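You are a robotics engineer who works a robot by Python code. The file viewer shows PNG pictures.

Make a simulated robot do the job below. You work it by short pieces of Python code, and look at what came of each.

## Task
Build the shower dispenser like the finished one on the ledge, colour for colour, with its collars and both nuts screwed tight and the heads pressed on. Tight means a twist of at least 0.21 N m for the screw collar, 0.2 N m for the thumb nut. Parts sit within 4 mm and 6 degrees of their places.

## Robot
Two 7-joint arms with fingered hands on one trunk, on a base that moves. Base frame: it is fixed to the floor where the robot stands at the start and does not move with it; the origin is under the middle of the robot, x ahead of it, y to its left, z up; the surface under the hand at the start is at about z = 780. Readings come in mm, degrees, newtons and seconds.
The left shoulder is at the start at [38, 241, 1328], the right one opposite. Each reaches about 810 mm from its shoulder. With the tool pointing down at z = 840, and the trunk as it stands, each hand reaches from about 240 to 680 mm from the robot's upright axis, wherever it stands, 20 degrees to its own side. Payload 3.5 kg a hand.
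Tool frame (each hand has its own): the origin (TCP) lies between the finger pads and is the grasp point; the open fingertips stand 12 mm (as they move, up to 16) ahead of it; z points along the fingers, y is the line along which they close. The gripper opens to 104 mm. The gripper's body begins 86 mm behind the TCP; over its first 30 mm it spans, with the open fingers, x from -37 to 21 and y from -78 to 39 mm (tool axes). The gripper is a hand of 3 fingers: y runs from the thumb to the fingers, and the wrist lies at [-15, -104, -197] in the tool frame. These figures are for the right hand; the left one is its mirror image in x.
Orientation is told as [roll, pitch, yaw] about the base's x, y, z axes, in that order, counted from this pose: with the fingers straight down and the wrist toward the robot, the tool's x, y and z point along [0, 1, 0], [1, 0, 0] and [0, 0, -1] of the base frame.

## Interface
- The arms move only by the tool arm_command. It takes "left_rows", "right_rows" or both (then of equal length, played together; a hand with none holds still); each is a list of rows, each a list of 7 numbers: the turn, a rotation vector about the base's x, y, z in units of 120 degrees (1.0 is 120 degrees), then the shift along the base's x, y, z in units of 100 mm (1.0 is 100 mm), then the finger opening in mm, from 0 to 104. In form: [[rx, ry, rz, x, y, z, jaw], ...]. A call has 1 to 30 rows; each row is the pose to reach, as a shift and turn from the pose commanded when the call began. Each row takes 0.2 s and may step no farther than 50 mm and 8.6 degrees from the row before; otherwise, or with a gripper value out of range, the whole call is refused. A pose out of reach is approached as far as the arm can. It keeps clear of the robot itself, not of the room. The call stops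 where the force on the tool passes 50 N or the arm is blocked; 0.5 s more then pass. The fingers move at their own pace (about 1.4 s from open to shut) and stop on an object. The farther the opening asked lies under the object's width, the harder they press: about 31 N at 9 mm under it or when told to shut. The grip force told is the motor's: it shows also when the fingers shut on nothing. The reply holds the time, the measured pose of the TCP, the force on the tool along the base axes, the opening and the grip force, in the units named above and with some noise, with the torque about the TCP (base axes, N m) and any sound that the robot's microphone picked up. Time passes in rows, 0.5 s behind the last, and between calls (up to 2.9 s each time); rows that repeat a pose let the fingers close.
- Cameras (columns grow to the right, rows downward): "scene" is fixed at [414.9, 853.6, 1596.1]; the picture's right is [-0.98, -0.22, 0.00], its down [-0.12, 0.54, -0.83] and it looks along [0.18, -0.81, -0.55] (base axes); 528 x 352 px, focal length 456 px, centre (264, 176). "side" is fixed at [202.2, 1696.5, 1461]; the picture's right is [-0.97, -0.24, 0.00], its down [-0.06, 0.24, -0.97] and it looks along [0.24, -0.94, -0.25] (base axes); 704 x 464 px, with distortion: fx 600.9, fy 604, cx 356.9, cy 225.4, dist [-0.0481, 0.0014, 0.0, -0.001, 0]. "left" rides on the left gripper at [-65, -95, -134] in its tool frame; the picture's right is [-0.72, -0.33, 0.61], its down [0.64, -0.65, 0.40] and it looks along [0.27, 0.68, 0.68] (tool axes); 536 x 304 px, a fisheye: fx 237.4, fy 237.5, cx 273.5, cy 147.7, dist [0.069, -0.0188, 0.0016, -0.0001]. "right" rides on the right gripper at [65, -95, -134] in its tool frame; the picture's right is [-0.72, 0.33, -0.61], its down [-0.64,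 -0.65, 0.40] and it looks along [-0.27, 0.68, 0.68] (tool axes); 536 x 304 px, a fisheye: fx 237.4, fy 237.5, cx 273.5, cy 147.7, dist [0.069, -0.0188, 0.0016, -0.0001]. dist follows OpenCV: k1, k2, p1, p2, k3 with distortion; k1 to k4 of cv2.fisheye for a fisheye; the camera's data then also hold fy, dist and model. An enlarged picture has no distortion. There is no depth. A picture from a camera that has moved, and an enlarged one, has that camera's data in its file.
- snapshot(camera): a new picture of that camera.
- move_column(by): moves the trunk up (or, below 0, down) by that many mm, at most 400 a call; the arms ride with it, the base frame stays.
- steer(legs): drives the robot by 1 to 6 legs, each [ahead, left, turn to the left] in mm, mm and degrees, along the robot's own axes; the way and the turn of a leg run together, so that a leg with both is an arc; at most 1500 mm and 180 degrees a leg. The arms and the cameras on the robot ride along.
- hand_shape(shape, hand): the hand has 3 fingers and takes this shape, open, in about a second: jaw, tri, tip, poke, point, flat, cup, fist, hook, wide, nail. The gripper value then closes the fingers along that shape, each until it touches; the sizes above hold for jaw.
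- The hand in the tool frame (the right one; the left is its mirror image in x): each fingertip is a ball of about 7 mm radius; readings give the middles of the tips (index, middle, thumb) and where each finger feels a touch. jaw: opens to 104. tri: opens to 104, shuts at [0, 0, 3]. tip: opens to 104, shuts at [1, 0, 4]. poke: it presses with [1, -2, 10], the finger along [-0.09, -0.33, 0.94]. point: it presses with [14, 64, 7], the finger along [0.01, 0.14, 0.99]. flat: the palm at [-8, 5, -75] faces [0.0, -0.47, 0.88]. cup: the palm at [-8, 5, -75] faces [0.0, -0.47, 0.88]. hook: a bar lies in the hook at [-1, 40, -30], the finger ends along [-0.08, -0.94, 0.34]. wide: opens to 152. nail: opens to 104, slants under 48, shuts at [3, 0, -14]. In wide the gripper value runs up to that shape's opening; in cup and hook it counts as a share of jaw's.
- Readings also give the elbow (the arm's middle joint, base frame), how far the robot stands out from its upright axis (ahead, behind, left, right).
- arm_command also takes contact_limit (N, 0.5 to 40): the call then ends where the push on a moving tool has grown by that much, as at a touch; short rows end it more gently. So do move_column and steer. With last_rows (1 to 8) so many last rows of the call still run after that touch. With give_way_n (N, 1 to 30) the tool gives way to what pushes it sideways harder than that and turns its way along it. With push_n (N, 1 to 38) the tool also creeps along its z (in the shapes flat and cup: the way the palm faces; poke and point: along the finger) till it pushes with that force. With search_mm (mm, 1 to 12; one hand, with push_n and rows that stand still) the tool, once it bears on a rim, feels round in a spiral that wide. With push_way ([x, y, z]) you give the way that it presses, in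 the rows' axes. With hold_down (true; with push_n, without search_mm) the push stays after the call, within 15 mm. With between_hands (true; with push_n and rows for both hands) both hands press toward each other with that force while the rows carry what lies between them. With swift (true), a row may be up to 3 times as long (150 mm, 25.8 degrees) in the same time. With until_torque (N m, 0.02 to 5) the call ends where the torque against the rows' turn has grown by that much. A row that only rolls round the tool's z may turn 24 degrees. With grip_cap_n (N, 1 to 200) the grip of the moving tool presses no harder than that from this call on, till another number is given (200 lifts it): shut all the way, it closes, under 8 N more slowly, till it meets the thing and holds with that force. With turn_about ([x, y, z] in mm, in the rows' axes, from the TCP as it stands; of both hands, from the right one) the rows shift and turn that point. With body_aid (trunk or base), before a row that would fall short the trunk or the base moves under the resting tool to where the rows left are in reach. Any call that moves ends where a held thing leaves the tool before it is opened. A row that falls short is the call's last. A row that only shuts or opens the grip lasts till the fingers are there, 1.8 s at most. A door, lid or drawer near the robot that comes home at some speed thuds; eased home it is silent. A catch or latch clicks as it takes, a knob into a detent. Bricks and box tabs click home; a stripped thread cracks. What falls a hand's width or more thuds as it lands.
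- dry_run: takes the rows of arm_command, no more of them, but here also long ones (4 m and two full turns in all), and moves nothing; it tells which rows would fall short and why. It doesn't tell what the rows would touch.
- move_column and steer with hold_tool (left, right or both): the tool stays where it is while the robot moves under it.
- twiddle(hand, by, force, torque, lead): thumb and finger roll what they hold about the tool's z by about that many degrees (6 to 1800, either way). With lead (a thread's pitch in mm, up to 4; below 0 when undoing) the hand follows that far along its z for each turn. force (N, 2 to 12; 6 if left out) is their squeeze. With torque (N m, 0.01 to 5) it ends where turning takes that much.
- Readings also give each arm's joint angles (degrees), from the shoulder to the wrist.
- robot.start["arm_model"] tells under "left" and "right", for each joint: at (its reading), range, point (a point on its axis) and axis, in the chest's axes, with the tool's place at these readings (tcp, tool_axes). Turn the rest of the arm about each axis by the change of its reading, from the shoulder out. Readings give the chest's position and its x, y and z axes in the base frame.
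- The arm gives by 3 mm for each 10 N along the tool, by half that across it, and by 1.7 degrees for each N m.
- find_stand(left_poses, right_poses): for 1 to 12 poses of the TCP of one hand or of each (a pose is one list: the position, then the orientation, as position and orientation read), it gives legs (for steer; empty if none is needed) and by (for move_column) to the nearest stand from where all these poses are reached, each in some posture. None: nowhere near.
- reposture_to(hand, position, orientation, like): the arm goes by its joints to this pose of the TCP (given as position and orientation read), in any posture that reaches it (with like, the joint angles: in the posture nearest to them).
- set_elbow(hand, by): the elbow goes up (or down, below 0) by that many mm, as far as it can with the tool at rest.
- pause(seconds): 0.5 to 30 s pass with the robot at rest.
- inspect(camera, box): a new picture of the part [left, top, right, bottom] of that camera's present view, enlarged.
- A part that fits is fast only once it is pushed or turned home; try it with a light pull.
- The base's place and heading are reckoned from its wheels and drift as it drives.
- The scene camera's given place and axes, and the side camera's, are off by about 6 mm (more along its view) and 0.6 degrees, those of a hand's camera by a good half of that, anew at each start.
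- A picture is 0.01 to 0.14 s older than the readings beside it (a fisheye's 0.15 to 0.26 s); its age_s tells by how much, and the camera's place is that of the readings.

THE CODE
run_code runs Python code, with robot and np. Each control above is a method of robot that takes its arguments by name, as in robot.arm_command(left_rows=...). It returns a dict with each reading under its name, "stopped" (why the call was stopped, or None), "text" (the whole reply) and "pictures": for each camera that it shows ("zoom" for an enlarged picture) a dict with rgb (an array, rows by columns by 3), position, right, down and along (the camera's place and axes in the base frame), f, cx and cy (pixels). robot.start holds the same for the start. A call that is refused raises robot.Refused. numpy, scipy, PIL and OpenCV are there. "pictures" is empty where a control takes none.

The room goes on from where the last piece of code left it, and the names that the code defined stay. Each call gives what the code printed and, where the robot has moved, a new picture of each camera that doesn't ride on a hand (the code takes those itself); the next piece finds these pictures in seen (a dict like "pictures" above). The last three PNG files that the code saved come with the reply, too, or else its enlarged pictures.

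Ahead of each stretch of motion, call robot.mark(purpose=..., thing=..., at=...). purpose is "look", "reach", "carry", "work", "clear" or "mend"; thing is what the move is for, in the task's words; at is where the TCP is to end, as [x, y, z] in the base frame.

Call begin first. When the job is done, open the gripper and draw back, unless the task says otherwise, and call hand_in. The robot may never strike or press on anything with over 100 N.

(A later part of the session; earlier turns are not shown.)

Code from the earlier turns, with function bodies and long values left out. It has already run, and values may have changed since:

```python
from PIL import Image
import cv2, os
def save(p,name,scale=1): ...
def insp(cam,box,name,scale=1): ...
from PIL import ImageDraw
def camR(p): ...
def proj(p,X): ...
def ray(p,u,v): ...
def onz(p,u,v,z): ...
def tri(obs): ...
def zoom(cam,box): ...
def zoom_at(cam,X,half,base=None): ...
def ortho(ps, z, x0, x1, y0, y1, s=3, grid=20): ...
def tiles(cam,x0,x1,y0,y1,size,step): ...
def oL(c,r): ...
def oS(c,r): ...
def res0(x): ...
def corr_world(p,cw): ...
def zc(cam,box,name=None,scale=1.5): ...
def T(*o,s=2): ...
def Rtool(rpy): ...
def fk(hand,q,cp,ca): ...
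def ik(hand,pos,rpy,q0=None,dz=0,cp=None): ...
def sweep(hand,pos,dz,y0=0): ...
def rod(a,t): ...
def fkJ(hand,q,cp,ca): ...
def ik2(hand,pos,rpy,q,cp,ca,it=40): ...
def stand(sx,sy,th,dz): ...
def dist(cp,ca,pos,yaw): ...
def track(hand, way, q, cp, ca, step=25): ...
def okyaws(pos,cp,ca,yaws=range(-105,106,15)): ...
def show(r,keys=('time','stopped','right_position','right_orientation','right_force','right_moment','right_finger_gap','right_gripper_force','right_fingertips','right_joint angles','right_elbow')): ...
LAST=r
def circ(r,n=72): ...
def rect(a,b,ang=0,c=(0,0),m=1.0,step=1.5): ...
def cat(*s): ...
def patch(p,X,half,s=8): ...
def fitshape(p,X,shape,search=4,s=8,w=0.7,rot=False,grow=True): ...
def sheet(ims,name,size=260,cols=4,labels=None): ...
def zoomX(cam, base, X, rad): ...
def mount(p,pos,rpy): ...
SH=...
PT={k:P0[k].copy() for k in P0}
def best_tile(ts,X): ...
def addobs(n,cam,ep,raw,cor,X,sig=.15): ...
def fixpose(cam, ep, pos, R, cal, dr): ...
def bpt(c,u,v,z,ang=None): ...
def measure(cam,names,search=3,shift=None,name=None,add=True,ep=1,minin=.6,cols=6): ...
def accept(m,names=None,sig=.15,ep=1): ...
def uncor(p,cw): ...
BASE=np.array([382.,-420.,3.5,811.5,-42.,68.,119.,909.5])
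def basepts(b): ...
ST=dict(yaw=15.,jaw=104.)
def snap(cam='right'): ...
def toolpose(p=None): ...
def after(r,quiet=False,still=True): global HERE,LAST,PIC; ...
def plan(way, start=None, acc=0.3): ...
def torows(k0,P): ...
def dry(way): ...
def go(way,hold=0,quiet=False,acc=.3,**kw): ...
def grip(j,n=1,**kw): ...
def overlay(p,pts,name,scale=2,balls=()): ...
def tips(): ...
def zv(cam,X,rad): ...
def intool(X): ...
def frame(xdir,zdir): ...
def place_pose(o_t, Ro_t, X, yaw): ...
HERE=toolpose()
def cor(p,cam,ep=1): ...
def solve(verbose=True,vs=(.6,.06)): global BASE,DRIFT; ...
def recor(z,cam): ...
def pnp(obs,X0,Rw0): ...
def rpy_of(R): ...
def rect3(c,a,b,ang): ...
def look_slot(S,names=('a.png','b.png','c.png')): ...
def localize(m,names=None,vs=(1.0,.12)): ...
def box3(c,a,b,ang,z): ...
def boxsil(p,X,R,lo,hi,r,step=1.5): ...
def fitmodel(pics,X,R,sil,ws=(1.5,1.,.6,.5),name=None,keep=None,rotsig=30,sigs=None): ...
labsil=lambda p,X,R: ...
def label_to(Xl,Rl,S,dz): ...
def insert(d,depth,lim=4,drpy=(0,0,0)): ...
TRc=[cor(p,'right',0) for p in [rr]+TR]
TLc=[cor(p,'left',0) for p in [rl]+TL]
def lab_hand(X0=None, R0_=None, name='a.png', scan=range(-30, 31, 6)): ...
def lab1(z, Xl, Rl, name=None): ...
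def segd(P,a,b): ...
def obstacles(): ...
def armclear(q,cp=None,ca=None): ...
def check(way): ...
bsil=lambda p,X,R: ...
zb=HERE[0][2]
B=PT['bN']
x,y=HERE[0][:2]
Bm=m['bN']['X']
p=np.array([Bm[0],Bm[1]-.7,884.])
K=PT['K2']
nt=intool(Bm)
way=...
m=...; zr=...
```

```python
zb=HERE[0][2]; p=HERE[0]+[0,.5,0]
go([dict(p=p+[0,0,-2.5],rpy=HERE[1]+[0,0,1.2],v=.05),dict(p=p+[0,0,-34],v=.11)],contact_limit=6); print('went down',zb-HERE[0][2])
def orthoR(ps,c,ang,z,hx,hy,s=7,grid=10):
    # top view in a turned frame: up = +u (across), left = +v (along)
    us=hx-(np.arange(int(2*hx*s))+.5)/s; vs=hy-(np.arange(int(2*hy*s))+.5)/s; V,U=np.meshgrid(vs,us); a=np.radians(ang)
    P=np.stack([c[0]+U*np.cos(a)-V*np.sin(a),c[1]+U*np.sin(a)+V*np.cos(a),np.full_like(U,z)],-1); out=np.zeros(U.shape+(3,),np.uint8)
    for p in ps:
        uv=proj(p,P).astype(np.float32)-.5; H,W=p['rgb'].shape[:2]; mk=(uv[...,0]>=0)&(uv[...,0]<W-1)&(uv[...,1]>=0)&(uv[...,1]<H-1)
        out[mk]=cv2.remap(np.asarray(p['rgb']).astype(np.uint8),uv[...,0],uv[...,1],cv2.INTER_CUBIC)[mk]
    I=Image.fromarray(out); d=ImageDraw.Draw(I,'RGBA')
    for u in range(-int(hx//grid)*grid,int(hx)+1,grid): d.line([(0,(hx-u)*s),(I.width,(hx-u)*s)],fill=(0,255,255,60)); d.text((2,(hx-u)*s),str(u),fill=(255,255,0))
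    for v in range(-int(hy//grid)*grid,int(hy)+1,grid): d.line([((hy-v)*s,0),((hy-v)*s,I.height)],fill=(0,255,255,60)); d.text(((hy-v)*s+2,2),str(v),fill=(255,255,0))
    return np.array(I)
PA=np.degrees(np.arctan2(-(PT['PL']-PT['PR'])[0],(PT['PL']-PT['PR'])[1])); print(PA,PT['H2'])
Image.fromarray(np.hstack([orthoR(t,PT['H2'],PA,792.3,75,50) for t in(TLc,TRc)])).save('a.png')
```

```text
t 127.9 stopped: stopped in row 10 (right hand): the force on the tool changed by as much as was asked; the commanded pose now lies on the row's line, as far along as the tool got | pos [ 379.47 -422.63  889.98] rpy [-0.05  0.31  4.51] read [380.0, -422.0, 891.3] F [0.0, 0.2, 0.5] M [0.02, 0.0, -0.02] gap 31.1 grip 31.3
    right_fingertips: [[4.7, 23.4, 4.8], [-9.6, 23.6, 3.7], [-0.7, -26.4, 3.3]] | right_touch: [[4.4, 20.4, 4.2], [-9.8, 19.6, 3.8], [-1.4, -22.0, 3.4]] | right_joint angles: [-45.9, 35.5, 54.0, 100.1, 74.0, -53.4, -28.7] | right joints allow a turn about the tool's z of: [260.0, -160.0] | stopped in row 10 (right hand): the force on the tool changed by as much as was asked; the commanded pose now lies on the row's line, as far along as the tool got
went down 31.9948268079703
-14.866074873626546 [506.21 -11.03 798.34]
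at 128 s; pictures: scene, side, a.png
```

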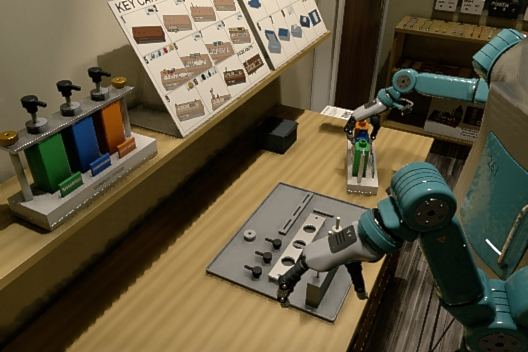

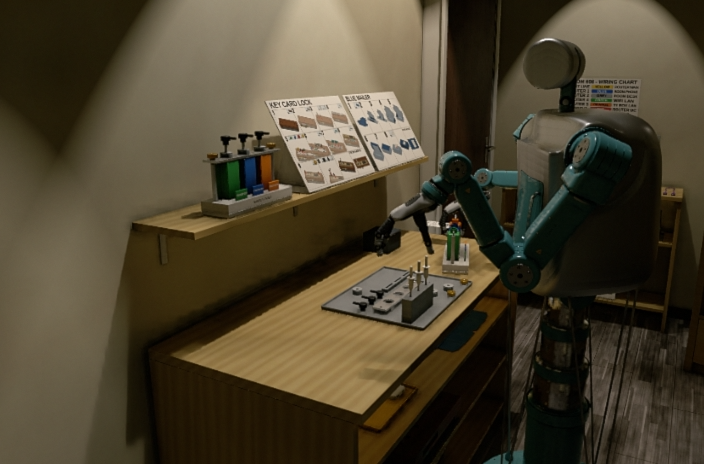

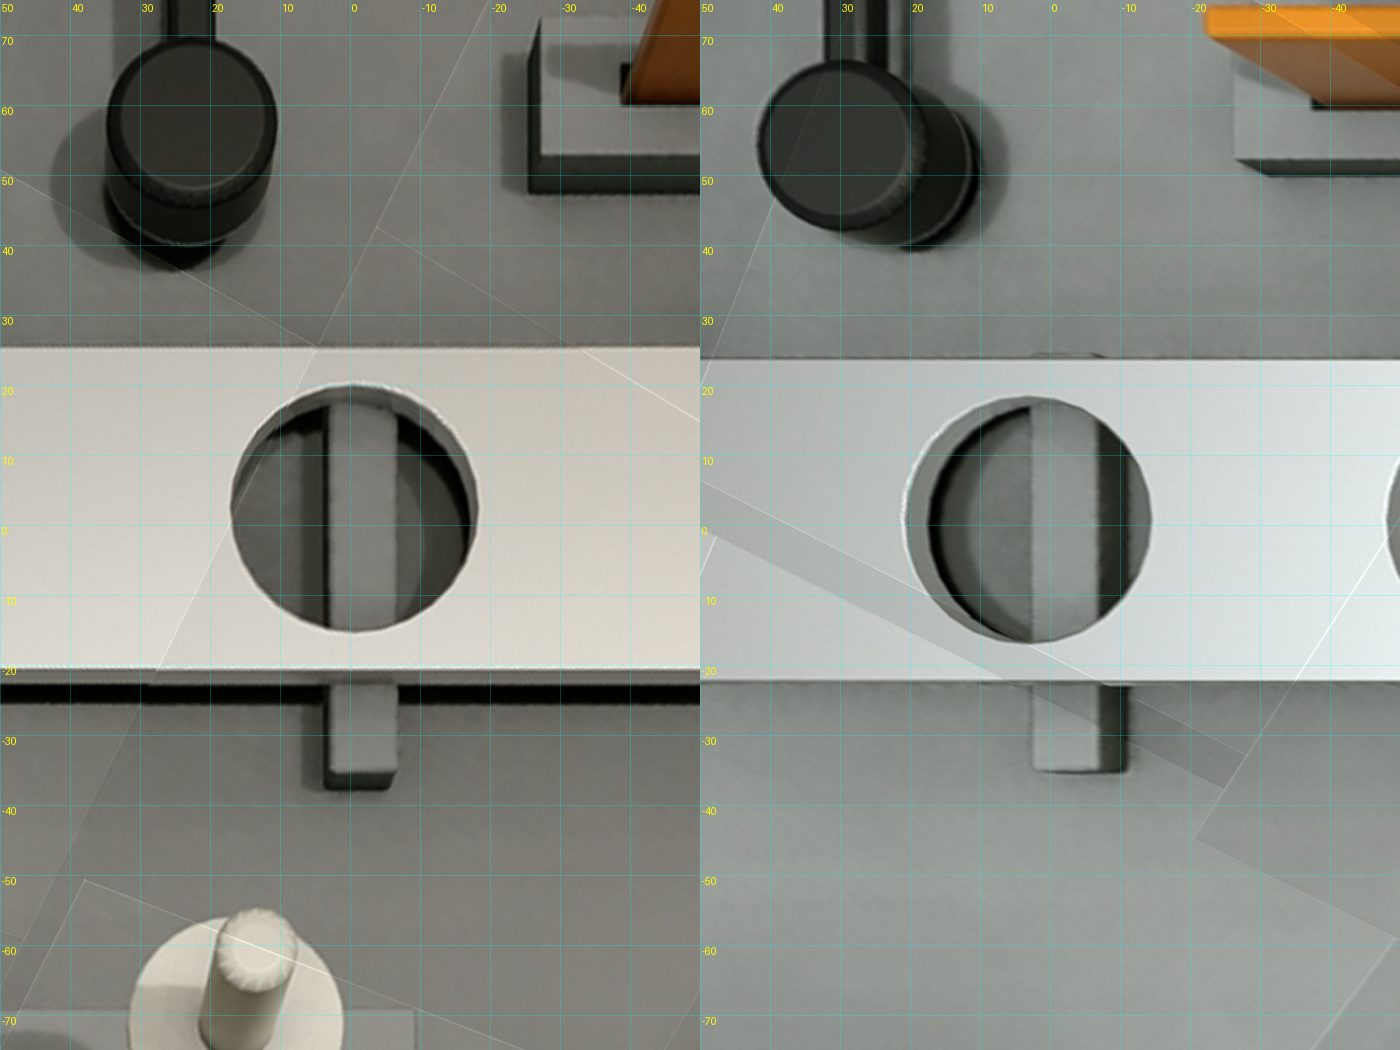

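```python
def heights(p,xy,pix,scale):
    # heights of picture points on the vertical through xy
    out=[]
    for u,v in pix:
        d=ray(p,u/scale,v/scale); o=p['position']; t=((np.array(xy)-o[:2])@d[:2])/(d[:2]@d[:2]); out.append(round(o[2]+t*d[2],1))
    return out
zp=zv('side',PT['f2']-[0,0,45],90); save(zp,'a.png',2)
print({k:PT[k] for k in('f1','f2','f3')})
cp,ca=np.array(LAST['chest position']),np.array(LAST['chest axes'])
for dz in(0,50,90):
    print(dz,' '.join(k+':'+okyaws(v,cp+[0,0,dz],ca) for k,v in dict(p3=[417,37,925],p3up=[417,37,1000],p1=[444,141,925],p1up=[444,141,1000],k1up=[374,-355,1080],k3up=[382,-490,1080],k3=[382,-490,943],nutR=[385,-541,925],n2=[321,-187,795],cA=[639,-23,795]).items()))
```

```text
{'f1': array([444.91, 141.59, 908.24]), 'f2': array([431.07,  89.48, 908.26]), 'f3': array([417.4 ,  37.28, 908.11])}
0 p3:...############ p3up:....###...##### p1:....########### p1up:......######### k1up:..############# k3up:#############.. k3:############### nutR:###########.... n2:############### cA:..###########..
50 p3:..############# p3up:....########### p1:...############ p1up:.....########## k1up:.############## k3up:############### k3:#############.. nutR:##########..... n2:############### cA:...#########...
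90 p3:.############## p3up:...############ p1:..############# p1up:....########### k1up:############### k3up:############### k3:############... nutR:#########...... n2:############### cA:.....#####.....
at 128 s; pictures: a.png
```

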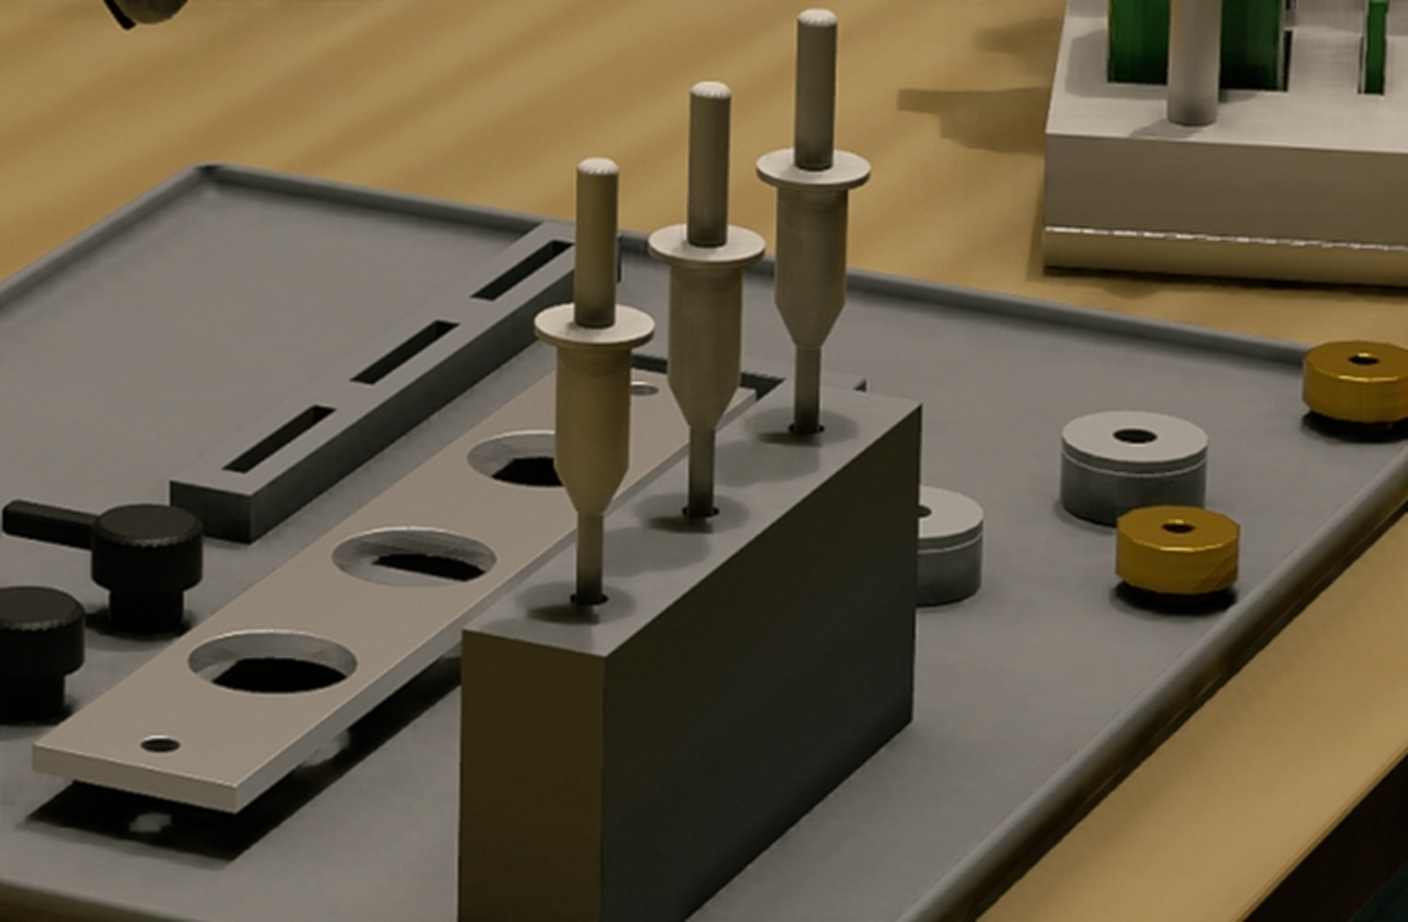

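```python
robot.mark(purpose='clear',thing='blue bottle',at=[HERE[0][0],HERE[0][1],940])
grip(64,1)
after(robot.move_column(by=50),still=False,quiet=True); print(HERE[:2],LAST['chest position'])
Pp=PT['f3']; robot.mark(purpose='reach',thing='pump',at=[Pp[0],Pp[1],930])
way=[dict(d=[3,0,25],r=15),dict(p=[470,-230,990],yaw=15,jaw=90,r=70),dict(p=[Pp[0]+3,Pp[1]-8,990],yaw=30,jaw=100)]
if check(way):
    go(way,quiet=True); after(robot.hand_shape(shape='tri',hand='right')); ST['jaw']=104.
    go([dict(p=[Pp[0],Pp[1],968],jaw=26)],hold=5); print(LAST['right_elbow'])
    m=measure('right',['PL','H1','f3','f2','f1','cA'],search=3,name='c.png'); tp,Rt=localize(m,[n for n in m if m[n]['inl']>.7]); print(tp)
    save(PIC,'a.png',2); save(zv('side',HERE[0]+[0,0,5],60),'b.png',1.5)
```

```text
t 129.3 stopped: None | pos [ 379.5  -422.64  889.71] rpy [-0.02  0.34  4.51] read [380.0, -422.0, 891.0] F [-0.4, -0.7, 0.3] M [0.0, 0.01, 0.01] gap 64.8 grip 0.1
    right_mean force: [0.1, -0.16, 0.62] | right_fingertips: [[6.0, 39.1, 4.2], [-11.0, 38.9, 3.8], [0.3, -39.3, 3.3]] | right_joint angles: [-45.9, 35.5, 54.0, 100.0, 74.0, -53.4, -28.7] | right joints allow a turn about the tool's z of: [260.0, -160.0]
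(array([ 380.47, -422.02,  939.31]), array([0.11, 0.25, 4.39])) [44.2, 118.8, 1335.2]
14 rows; arm clearance 181, lowest elbow 1068; every row is in reach
t 134.8 stopped: None | pos [419.48  28.91 990.26] rpy [-0.17 -0.28 30.31] read [419.3, 29.4, 991.3] F [0.6, -0.2, 0.4] M [0.02, 0.05, -0.01] gap 95.7 grip 0.1
    right_fingertips: [[8.2, 58.5, 3.9], [-8.4, 59.2, 4.7], [-0.1, -59.1, -0.1]] | right_joint angles: [1.8, 29.6, -19.9, 137.4, 17.0, -86.8, 21.8]
t 138.8 stopped: None | pos [416.05  36.78 969.05] rpy [-0.08 -0.21 30.29] read [416.7, 37.3, 969.5] F [0.4, -0.8, 0.1] M [0.02, -0.01, 0.04] gap 24.4 grip 0.1
    right_mean force: [0.17, -0.1, 0.09] | right_fingertips: [[9.3, 18.5, 4.3], [-8.6, 19.9, 4.5], [0.0, -21.1, 2.8]] | right_joint angles: [0.1, 28.4, -22.2, 134.3, 13.6, -82.6, 21.7] | right joints allow a turn about the tool's z of: [70.0, -240.0]
[171.8, -231.6, 1063.6]
right PL 0.92 g-0.01 a0.0 [-1.03  0.34  0.  ]
right H1 0.92 g0.05 a-0.0 [-1.29  0.31  0.  ]
right f3 0.68 g0.05 a0.0 [-0.96  0.33  0.  ]
right f2 0.69 g-0.09 a0.0 [-1.03  0.3   0.  ]
right f1 0.89 g-0.02 a0.0 [-1.11  0.37  0.  ]
right cA 0.54 g-0.08 a0.0 [ 2.58 -1.45  0.  ]
true TCP minus told [ 1.12 -0.31 -0.02] turn [-0.01 -0.02  0.02] res 0.10322821067202881
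[417.16  36.47 969.03]
at 139 s; pictures: scene, side, c.png, a.png, b.png
```

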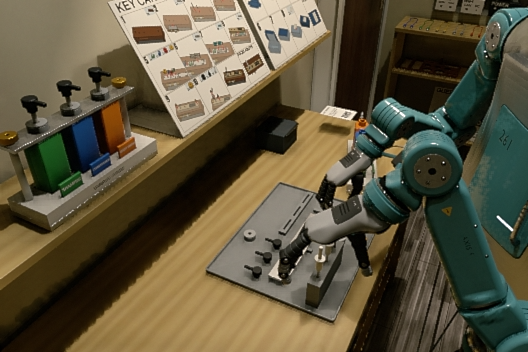

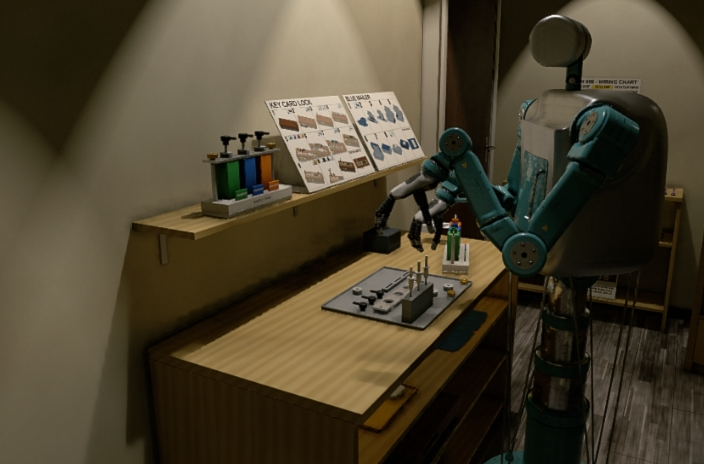

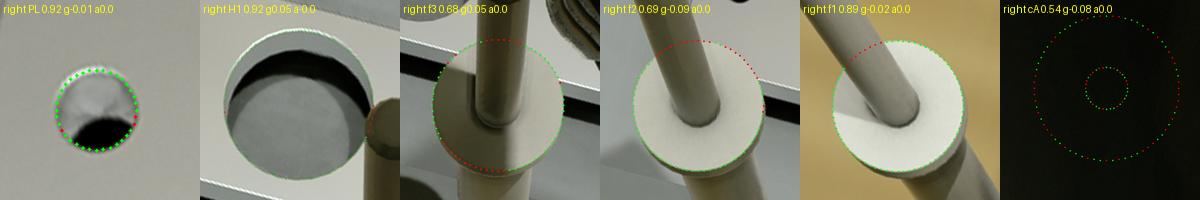

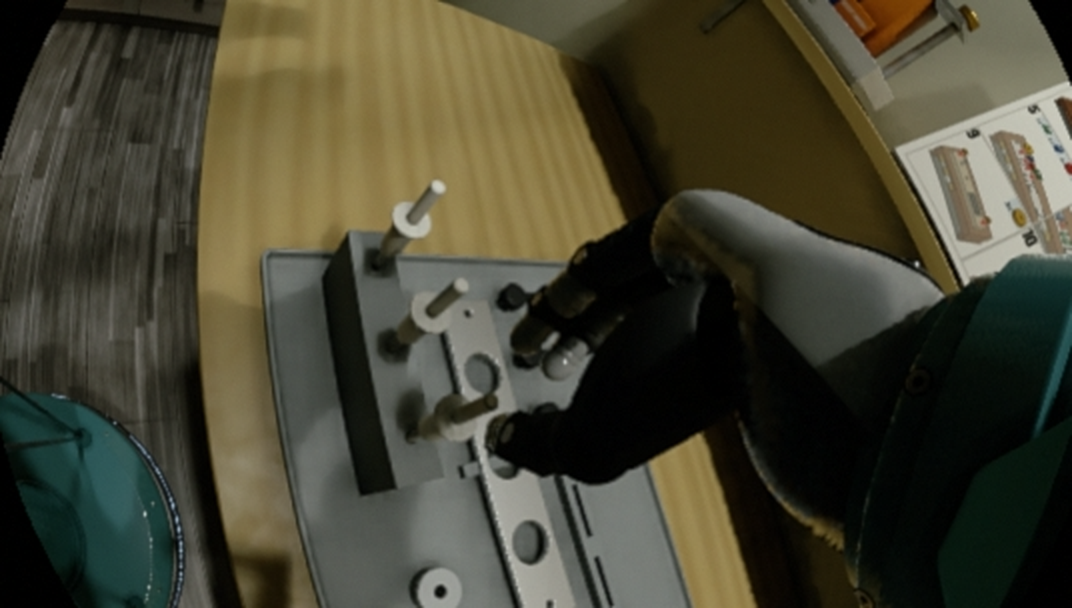

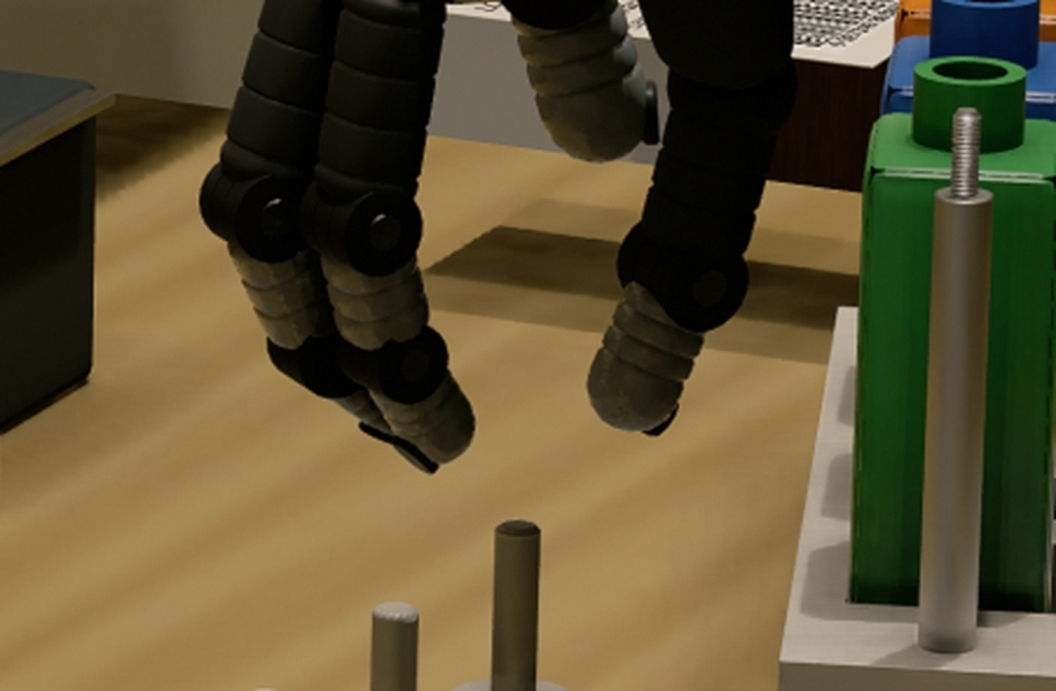

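```python
p=HERE[0]+(Pp-tp)
go([dict(p=[p[0],p[1],950],yaw=30,v=.35,r=5),dict(p=[p[0],p[1],930.5],v=.25)],quiet=True)
grip(0,3,grip_cap_n=8)
save(zv('right',HERE[0]-[0,0,15],40),'a.png',1.5); save(zv('side',HERE[0]-[0,0,25],60),'b.png',1.5)
```

```text
t 142.0 stopped: None | pos [415.63  37.89 930.09] rpy [ 0.01  0.25 29.83] read [415.3, 37.4, 930.5] F [0.4, 0.6, 0.9] M [0.0, -0.02, -0.01] gap 0.2 grip 5.8
    right_mean force: [0.07, 0.05, 0.2] | right_fingertips: [[9.0, 6.7, 5.3], [-8.9, 3.8, 2.6], [-0.4, -6.7, 1.7]] | right_touch: [[5.0, 4.8, 4.4], [-4.0, 3.3, 2.6], [-0.8, -1.1, 2.9]] | right_joint angles: [-3.1, 27.7, -23.6, 128.8, 10.6, -75.2, 21.5] | right joints allow a turn about the tool's z of: [60.0, -240.0]
at 142 s; pictures: scene, side, a.png, b.png
```

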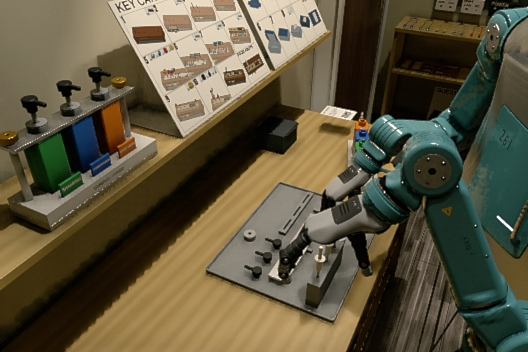

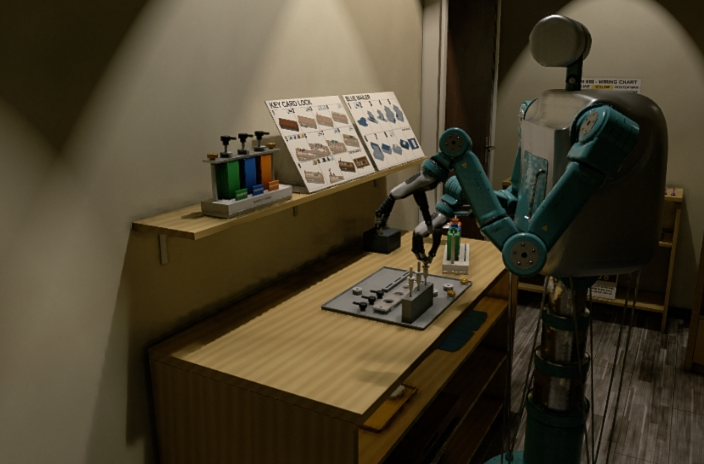

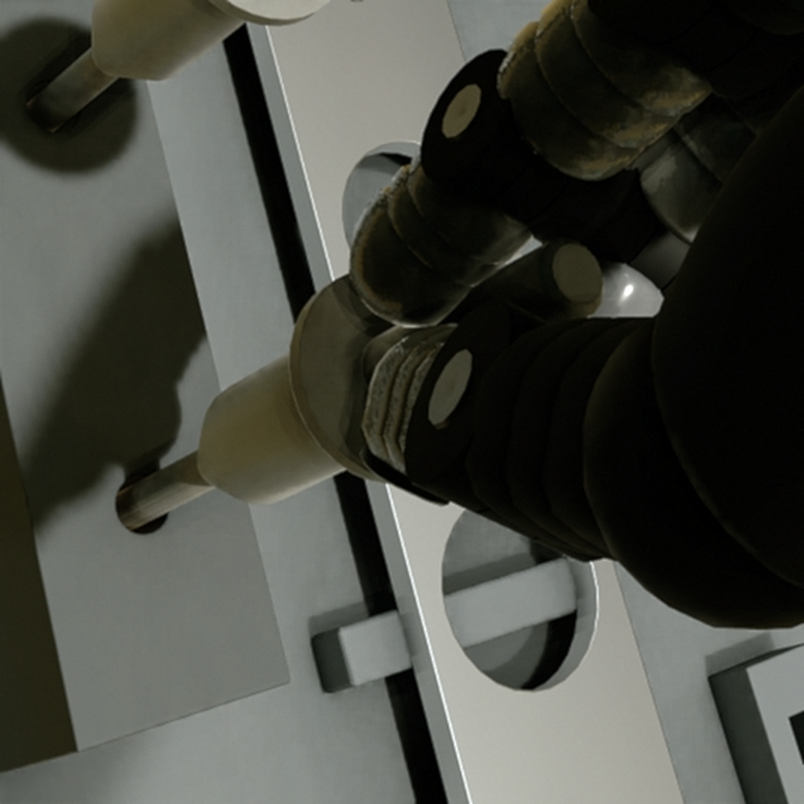

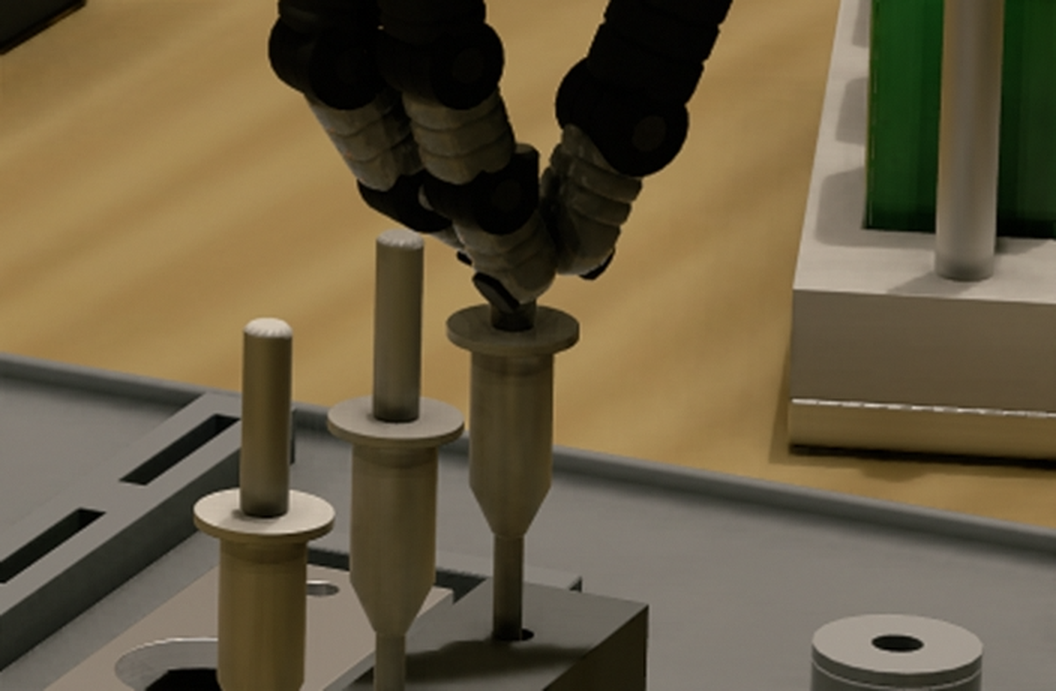

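```python
K=PT['K3']; robot.mark(purpose='carry',thing='pump',at=[K[0],K[1],948])
way=[dict(d=[0,0,76],v=.3,r=8),dict(d=[15,-40,30],v=.6)]
if check(way):
    go(way,hold=2)
    X=HERE[0]-[0,0,60]; zr,zd,zs=zv('right',HERE[0]-[0,0,50],55),zv('side',X,90),zv('scene',X,90)
    save(zr,'a.png',1.5); save(zd,'b.png',1.5); save(zs,'c.png',2)
```

```text
9 rows; arm clearance 167, lowest elbow 1061; every row is in reach
t 144.3 stopped: None | pos [ 431.9    -2.37 1035.36] rpy [ 0.03  0.21 29.8 ] read [432.4, -2.1, 1036.5] F [-0.1, -0.6, 0.1] M [-0.01, 0.05, 0.0] gap 0.2 grip 5.4
    right_mean force: [-0.35, 0.08, -0.24] | right_fingertips: [[9.0, 6.7, 5.3], [-9.2, 3.7, 3.1], [0.1, -6.4, 1.6]] | right_touch: [[4.5, 5.1, 3.8], [-3.7, 2.9, 2.7], [-0.9, -0.5, 2.3]] | right_joint angles: [5.7, 32.8, -11.1, 140.8, 27.8, -94.1, 20.8] | right joints allow a turn about the tool's z of: [40.0, -240.0]
at 144 s; pictures: scene, side, a.png, b.png, c.png
```

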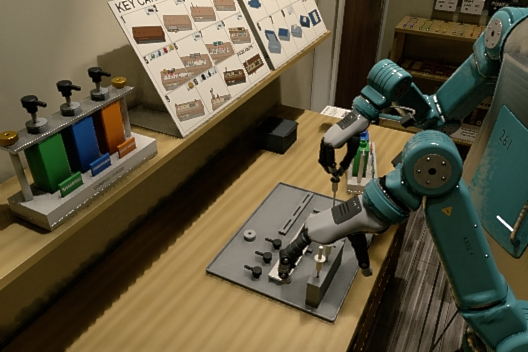

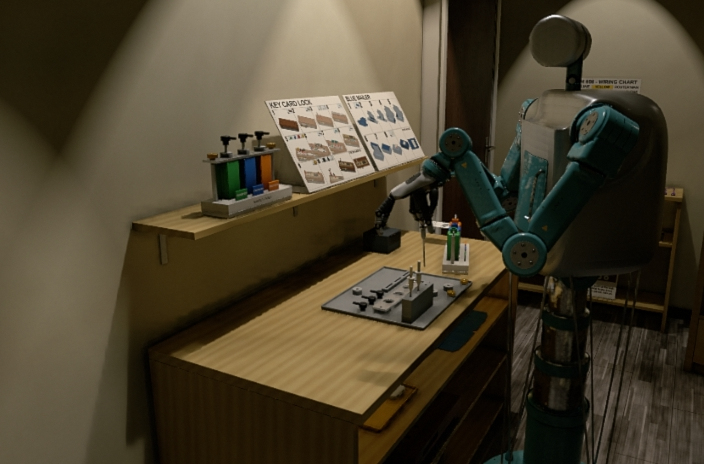

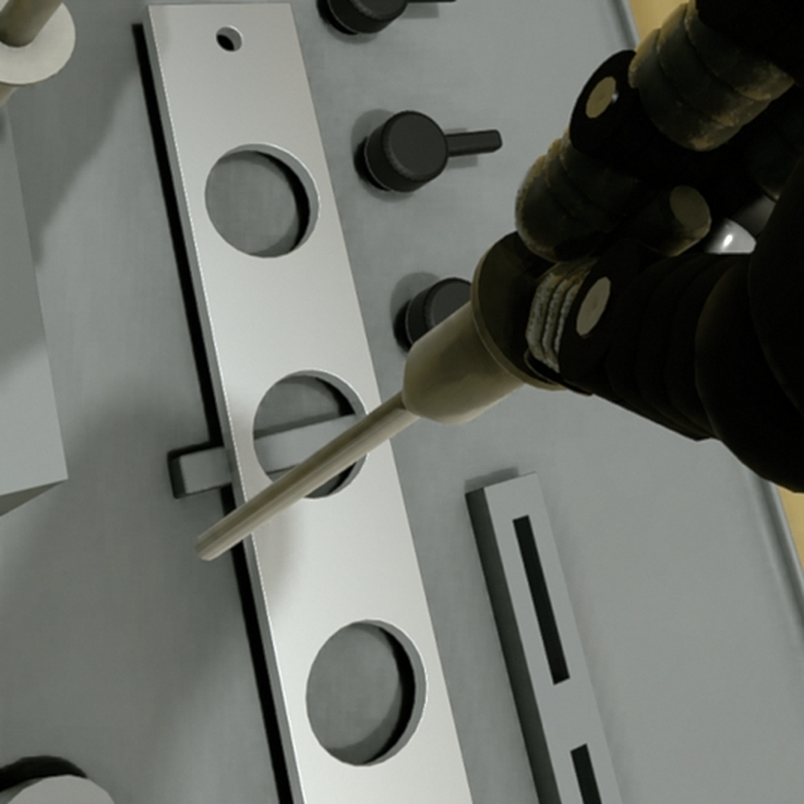

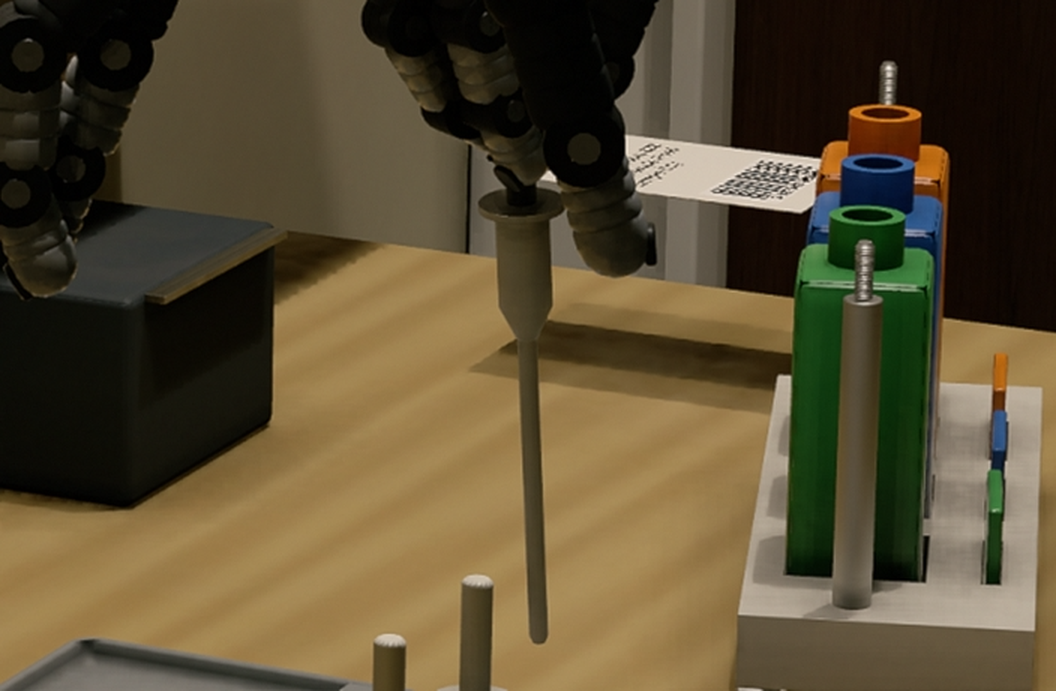

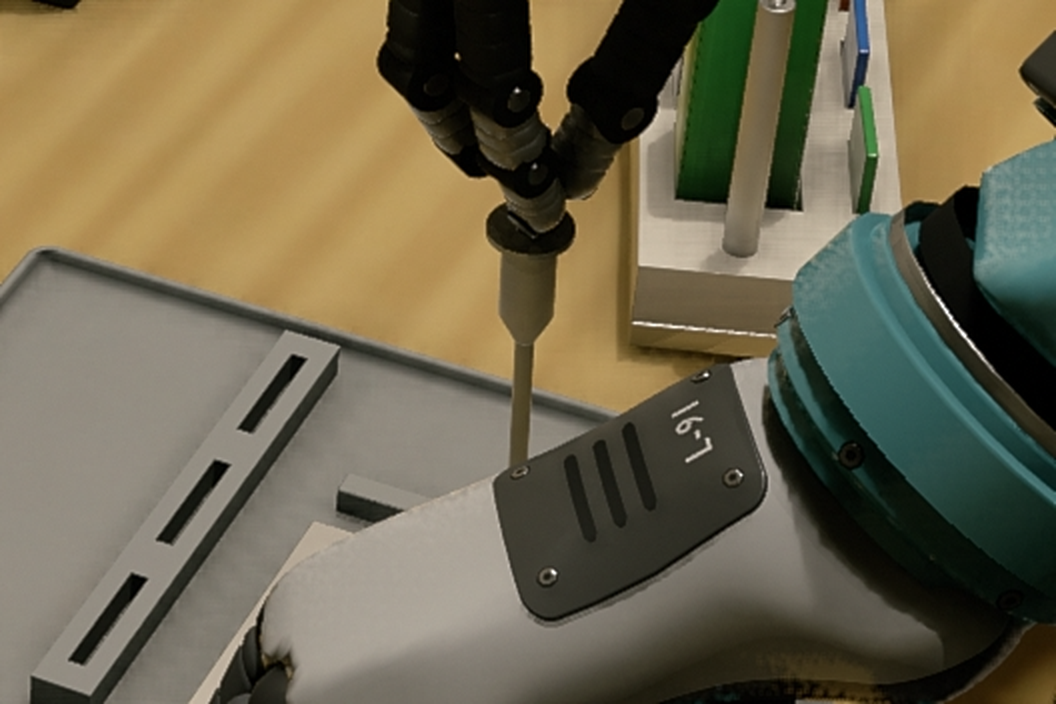

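```python
def revsil(p,X,R,cyl=(),rims=(),step=1.5):
    c=(np.asarray(p['position'])-X)@R; out=[]; d=np.hypot(c[0],c[1]); a0=np.arctan2(c[1],c[0])
    for z0,z1,r in cyl:
        da=np.arccos(min(1,r/d))
        for a in(a0+da,a0-da):
            n=np.array([np.cos(a),np.sin(a),0])
            for z in np.linspace(z0,z1,max(2,int(abs(z1-z0)/step))): out.append(np.r_[r*n+[0,0,z],n])
    for z,r,part in rims:   # part: 'all', 'near' or 'far' half of the circle
        for a in np.arange(0,2*np.pi,min(step/r,.3)):
            ca_=np.cos(a-a0)
            if (part=='near' and ca_<.2) or (part=='far' and ca_>-.1): continue
            e=np.array([np.cos(a),np.sin(a),0]); q=r*e+[0,0,z]; n=np.cross([-e[1],e[0],0],q-c); n/=np.linalg.norm(n)
            out.append(np.r_[q,n if n@e>0 else -n])
    return np.array(out)
psil=lambda p,X,R: revsil(p,X,R,[(9,28,7.1),(48,118,2.5)],[(2,11.4,'near'),(0,11.4,'far')])
Xt,r_=tri([(zr,207/1.5,546/1.5),(zd,538/1.5,637/1.5)]); Xf,r2=tri([(zd,520/1.5,203/1.5),(zs,531/2,228/2)]); print(intool(Xt),r_,intool(Xf),r2,np.linalg.norm(Xt-Xf))
Xp,Rp=fitmodel([zr,zd,zs],Xf,frame(HERE[2][:,0],Xt-Xf),psil,name='a.png'); print(intool(Xp),Rp[:,2]@HERE[2],intool(Xp+122*Rp[:,2]))
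for c,n in(('gN','K1'),('bN','K2'),('oN','K3')): PT['N'+n[1]]=PT[n]+[0,0,111.3]; SH['N'+n[1]]=cat(circ(7.8,48),circ(11.8))
mS=measure('scene',['N1','N2','N3'],search=3); mD=measure('side',['N1','N2','N3'],search=3,name='b.png')
for n in('N1','N2','N3'):
    Xn,r_=tri([(q[n]['cor'],*proj(q[n]['cor'],q[n]['X'])) for q in(mS,mD)]); print(n,Xn,r_)
```

```text
[-10.22  -8.44 144.16] [0.2 0.2] [-1.25  3.13 20.87] [0.2 0.2] 124.15759817484711
inliers [(101, 121), (148, 149), (86, 93)]
[-1.45  2.87 20.69] [-0.07 -0.09  0.99] [-10.14  -8.3  141.86]
scene N1 0.79 g0.00 a-0.0 [ 0.96 -0.15  0.  ]
scene N2 0.37 g-0.12 a0.0 [-0.39  0.94  0.  ]
scene N3 0.46 g0.09 a0.0 [-0.18 -3.14  0.  ]
side N1 0.78 g-0.03 a0.0 [0.84 0.38 0.  ]
side N2 0.76 g0.09 a0.0 [-0.28  1.49  0.  ]
side N3 0.88 g0.10 a0.0 [-0.38  1.46  0.  ]
N1 [ 374.85 -355.23  924.39] [0. 0.]
N2 [ 377.56 -421.63  924.53] [0.1 0.1]
N3 [ 381.81 -496.74  922.84] [0.3 0.3]
at 144 s; pictures: a.png, b.png
```

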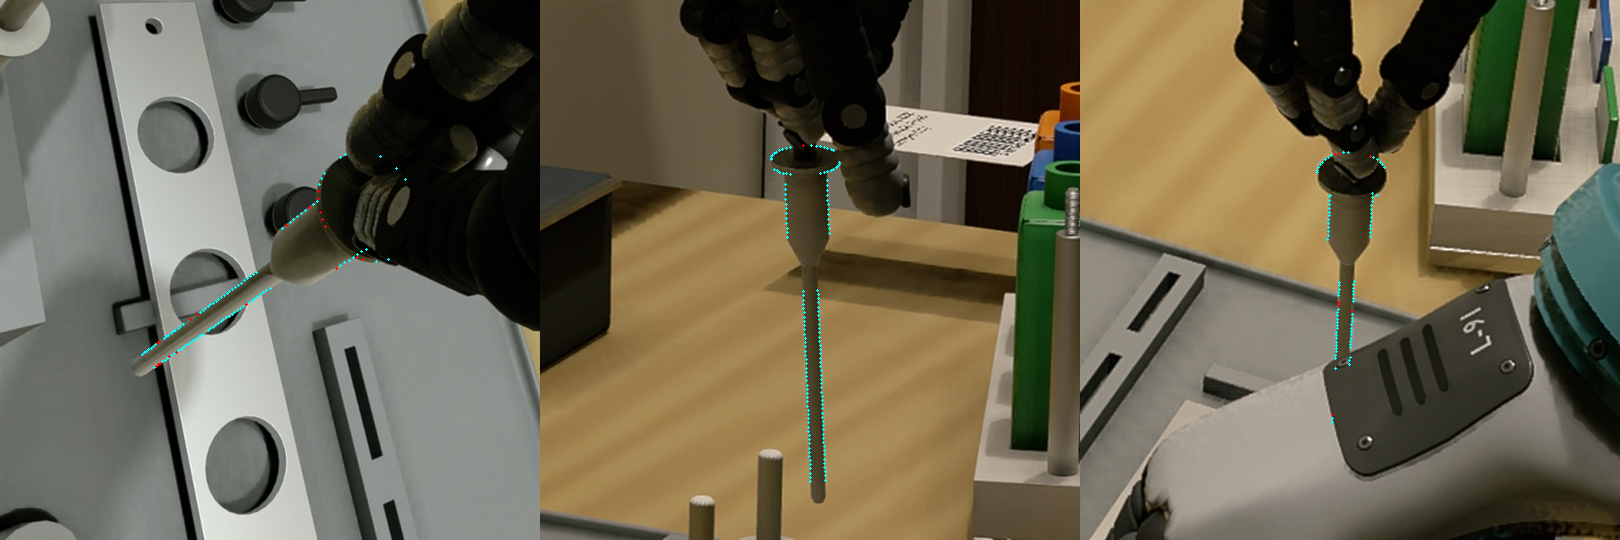

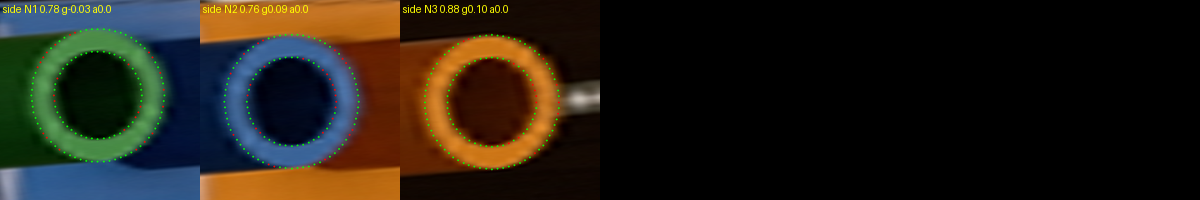

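```python
PT['N1']=np.array([374.85,-355.2,924.4]); PT['N2']=np.array([377.6,-421.6,924.4]); PT['N3']=np.array([381.5,-489.7,924.4])
def axis_pose(o_t,a_t,X,yaw):
    Rb=Rtool([0,0,yaw]); a=Rb@a_t; v=np.cross(a,[0,0,-1]); R=rod(v/max(np.linalg.norm(v),1e-9),np.arcsin(np.linalg.norm(v)))@Rb
    rpy=rpy_of(R); rpy[2]+=360*np.round((yaw-rpy[2])/360); return np.array(X)-R@o_t,rpy
def fit_pump(o_t,a_t,name='a.png',cams_=('right','side','scene'),ws=(3,2,1.2,.8,.6)):
    X=HERE[0]+HERE[2]@o_t; a=HERE[2]@a_t; pics=[zv(c,X+a*(35 if c=='right' else 55),55 if c=='right' else 85) for c in cams_]
    Xp,Rp=fitmodel(pics,X,frame(HERE[2][:,0],a),psil,ws=ws,name=name); return Xp,Rp[:,2]
o_t=intool(Xp); a_t=Rp[:,2]@HERE[2]; N=PT['N3']
p,rpy=axis_pose(o_t,a_t,N+[0,0,126+9],20); print(p,rpy)
way=[dict(p=[465,-250,1092],rpy=[rpy[0],rpy[1],25],r=80),dict(p=[p[0]+10,p[1]+5,1092],rpy=rpy,r=25),dict(p=p,v=.4)]
if check(way):
    go(way,hold=2,acc=.22); print(LAST['right_elbow'])
    m=measure('right',['T1','N1','N2','N3','cC','cB','n2','PR'],search=3,name='b.png'); tp,Rt=localize(m,[n for n in m if m[n]['inl']>.7 and n[0]!='N'])
    Xp,ap=fit_pump(o_t,a_t); print('flange',Xp-N,'axis',ap,'tip',Xp+126*ap-N)
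```

```text
[ 377.03 -491.34 1079.79] [ 4.1  -5.25 19.81]
15 rows; arm clearance 177, lowest elbow 1082; every row is in reach
t 148.0 stopped: None | pos [ 378.08 -491.3  1081.17] rpy [ 3.87 -5.47 20.06] read [377.7, -490.7, 1081.3] F [0.6, -0.1, 0.2] M [0.02, 0.0, 0.0] gap 0.2 grip 8.4
    right_mean force: [-0.05, -0.21, -0.12] | right_fingertips: [[8.9, 2.0, 3.2], [-9.2, 1.1, 2.7], [-0.5, -1.1, 1.4]] | right_touch: [[4.1, 3.5, -1.7], [-4.2, 6.1, -1.1], -] | right_joint angles: [-28.1, 47.0, 79.0, 80.2, 82.5, -94.8, -53.0] | right joints allow a turn about the tool's z of: [190.0, -70.0]
[98.4, -364.0, 1172.4]
right T1 0.80 g-0.55 a-0.0 [ 1.59 -0.24  0.  ]
right N1 0.87 g0.03 a-0.0 [ 1.9  -0.04  0.  ]
right N2 0.95 g0.03 a0.0 [ 1.98 -0.48  0.  ]
right N3 0.93 g0.05 a0.0 [ 1.94 -0.34  0.  ]
right cC 0.89 g-0.11 a0.0 [1.8 0.2 0. ]
right cB 0.93 g-0.11 a-0.0 [1.81 0.04 0.  ]
right n2 0.83 g0.16 a0.0 [ 1.74 -0.01  0.  ]
right PR 0.86 g-0.06 a0.0 [1.79 0.09 0.  ]
true TCP minus told [-1.39  0.29  0.18] turn [-0.05  0.04  0.02] res 0.11119565049415316
inliers [(14, 17), (14, 22), (15, 22)]
flange [ -0.17  -0.74 137.46] axis [ 0.03  0.01 -1.  ] tip [ 3.04  0.75 11.51]
at 148 s; pictures: scene, side, b.png, a.png
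```

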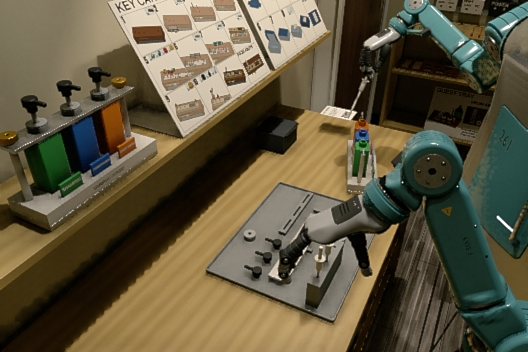

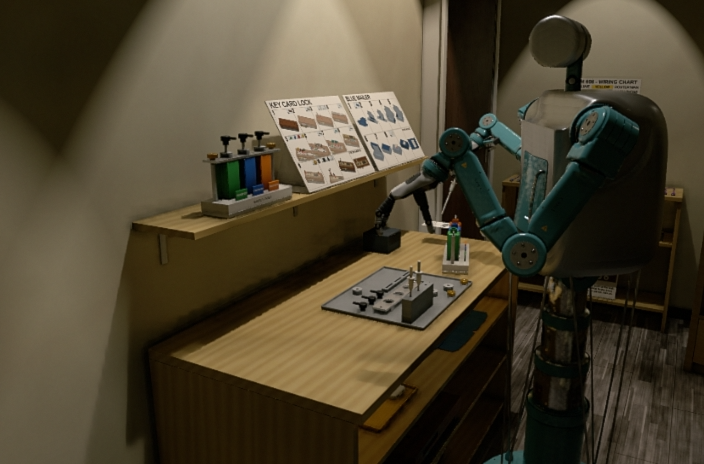

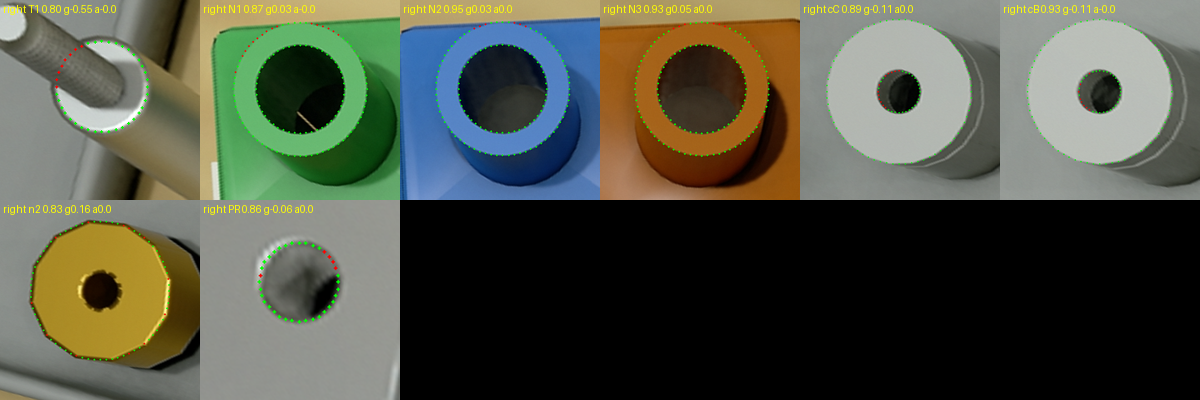

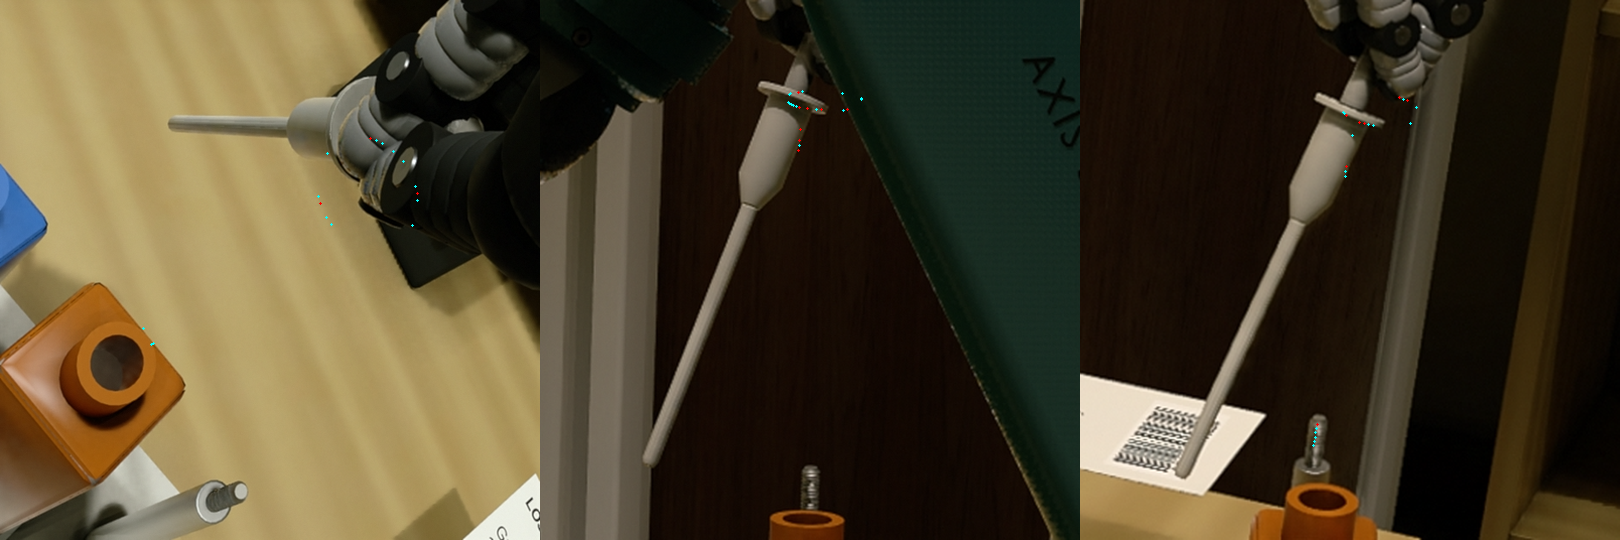

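```python
X=HERE[0]+[15,5,-75]; zd=zv('side',X,90); zs=zv('scene',X,90); zr=zv('right',HERE[0]+[15,10,-40],55)
save(zr,'a.png',1.5); save(zd,'b.png',1.5); save(zs,'c.png',2); print([z['age_s'] for z in(zr,zd,zs)])
```

```text
[0.184, 0.052, 0.047]
at 148 s; pictures: a.png, b.png, c.png
```

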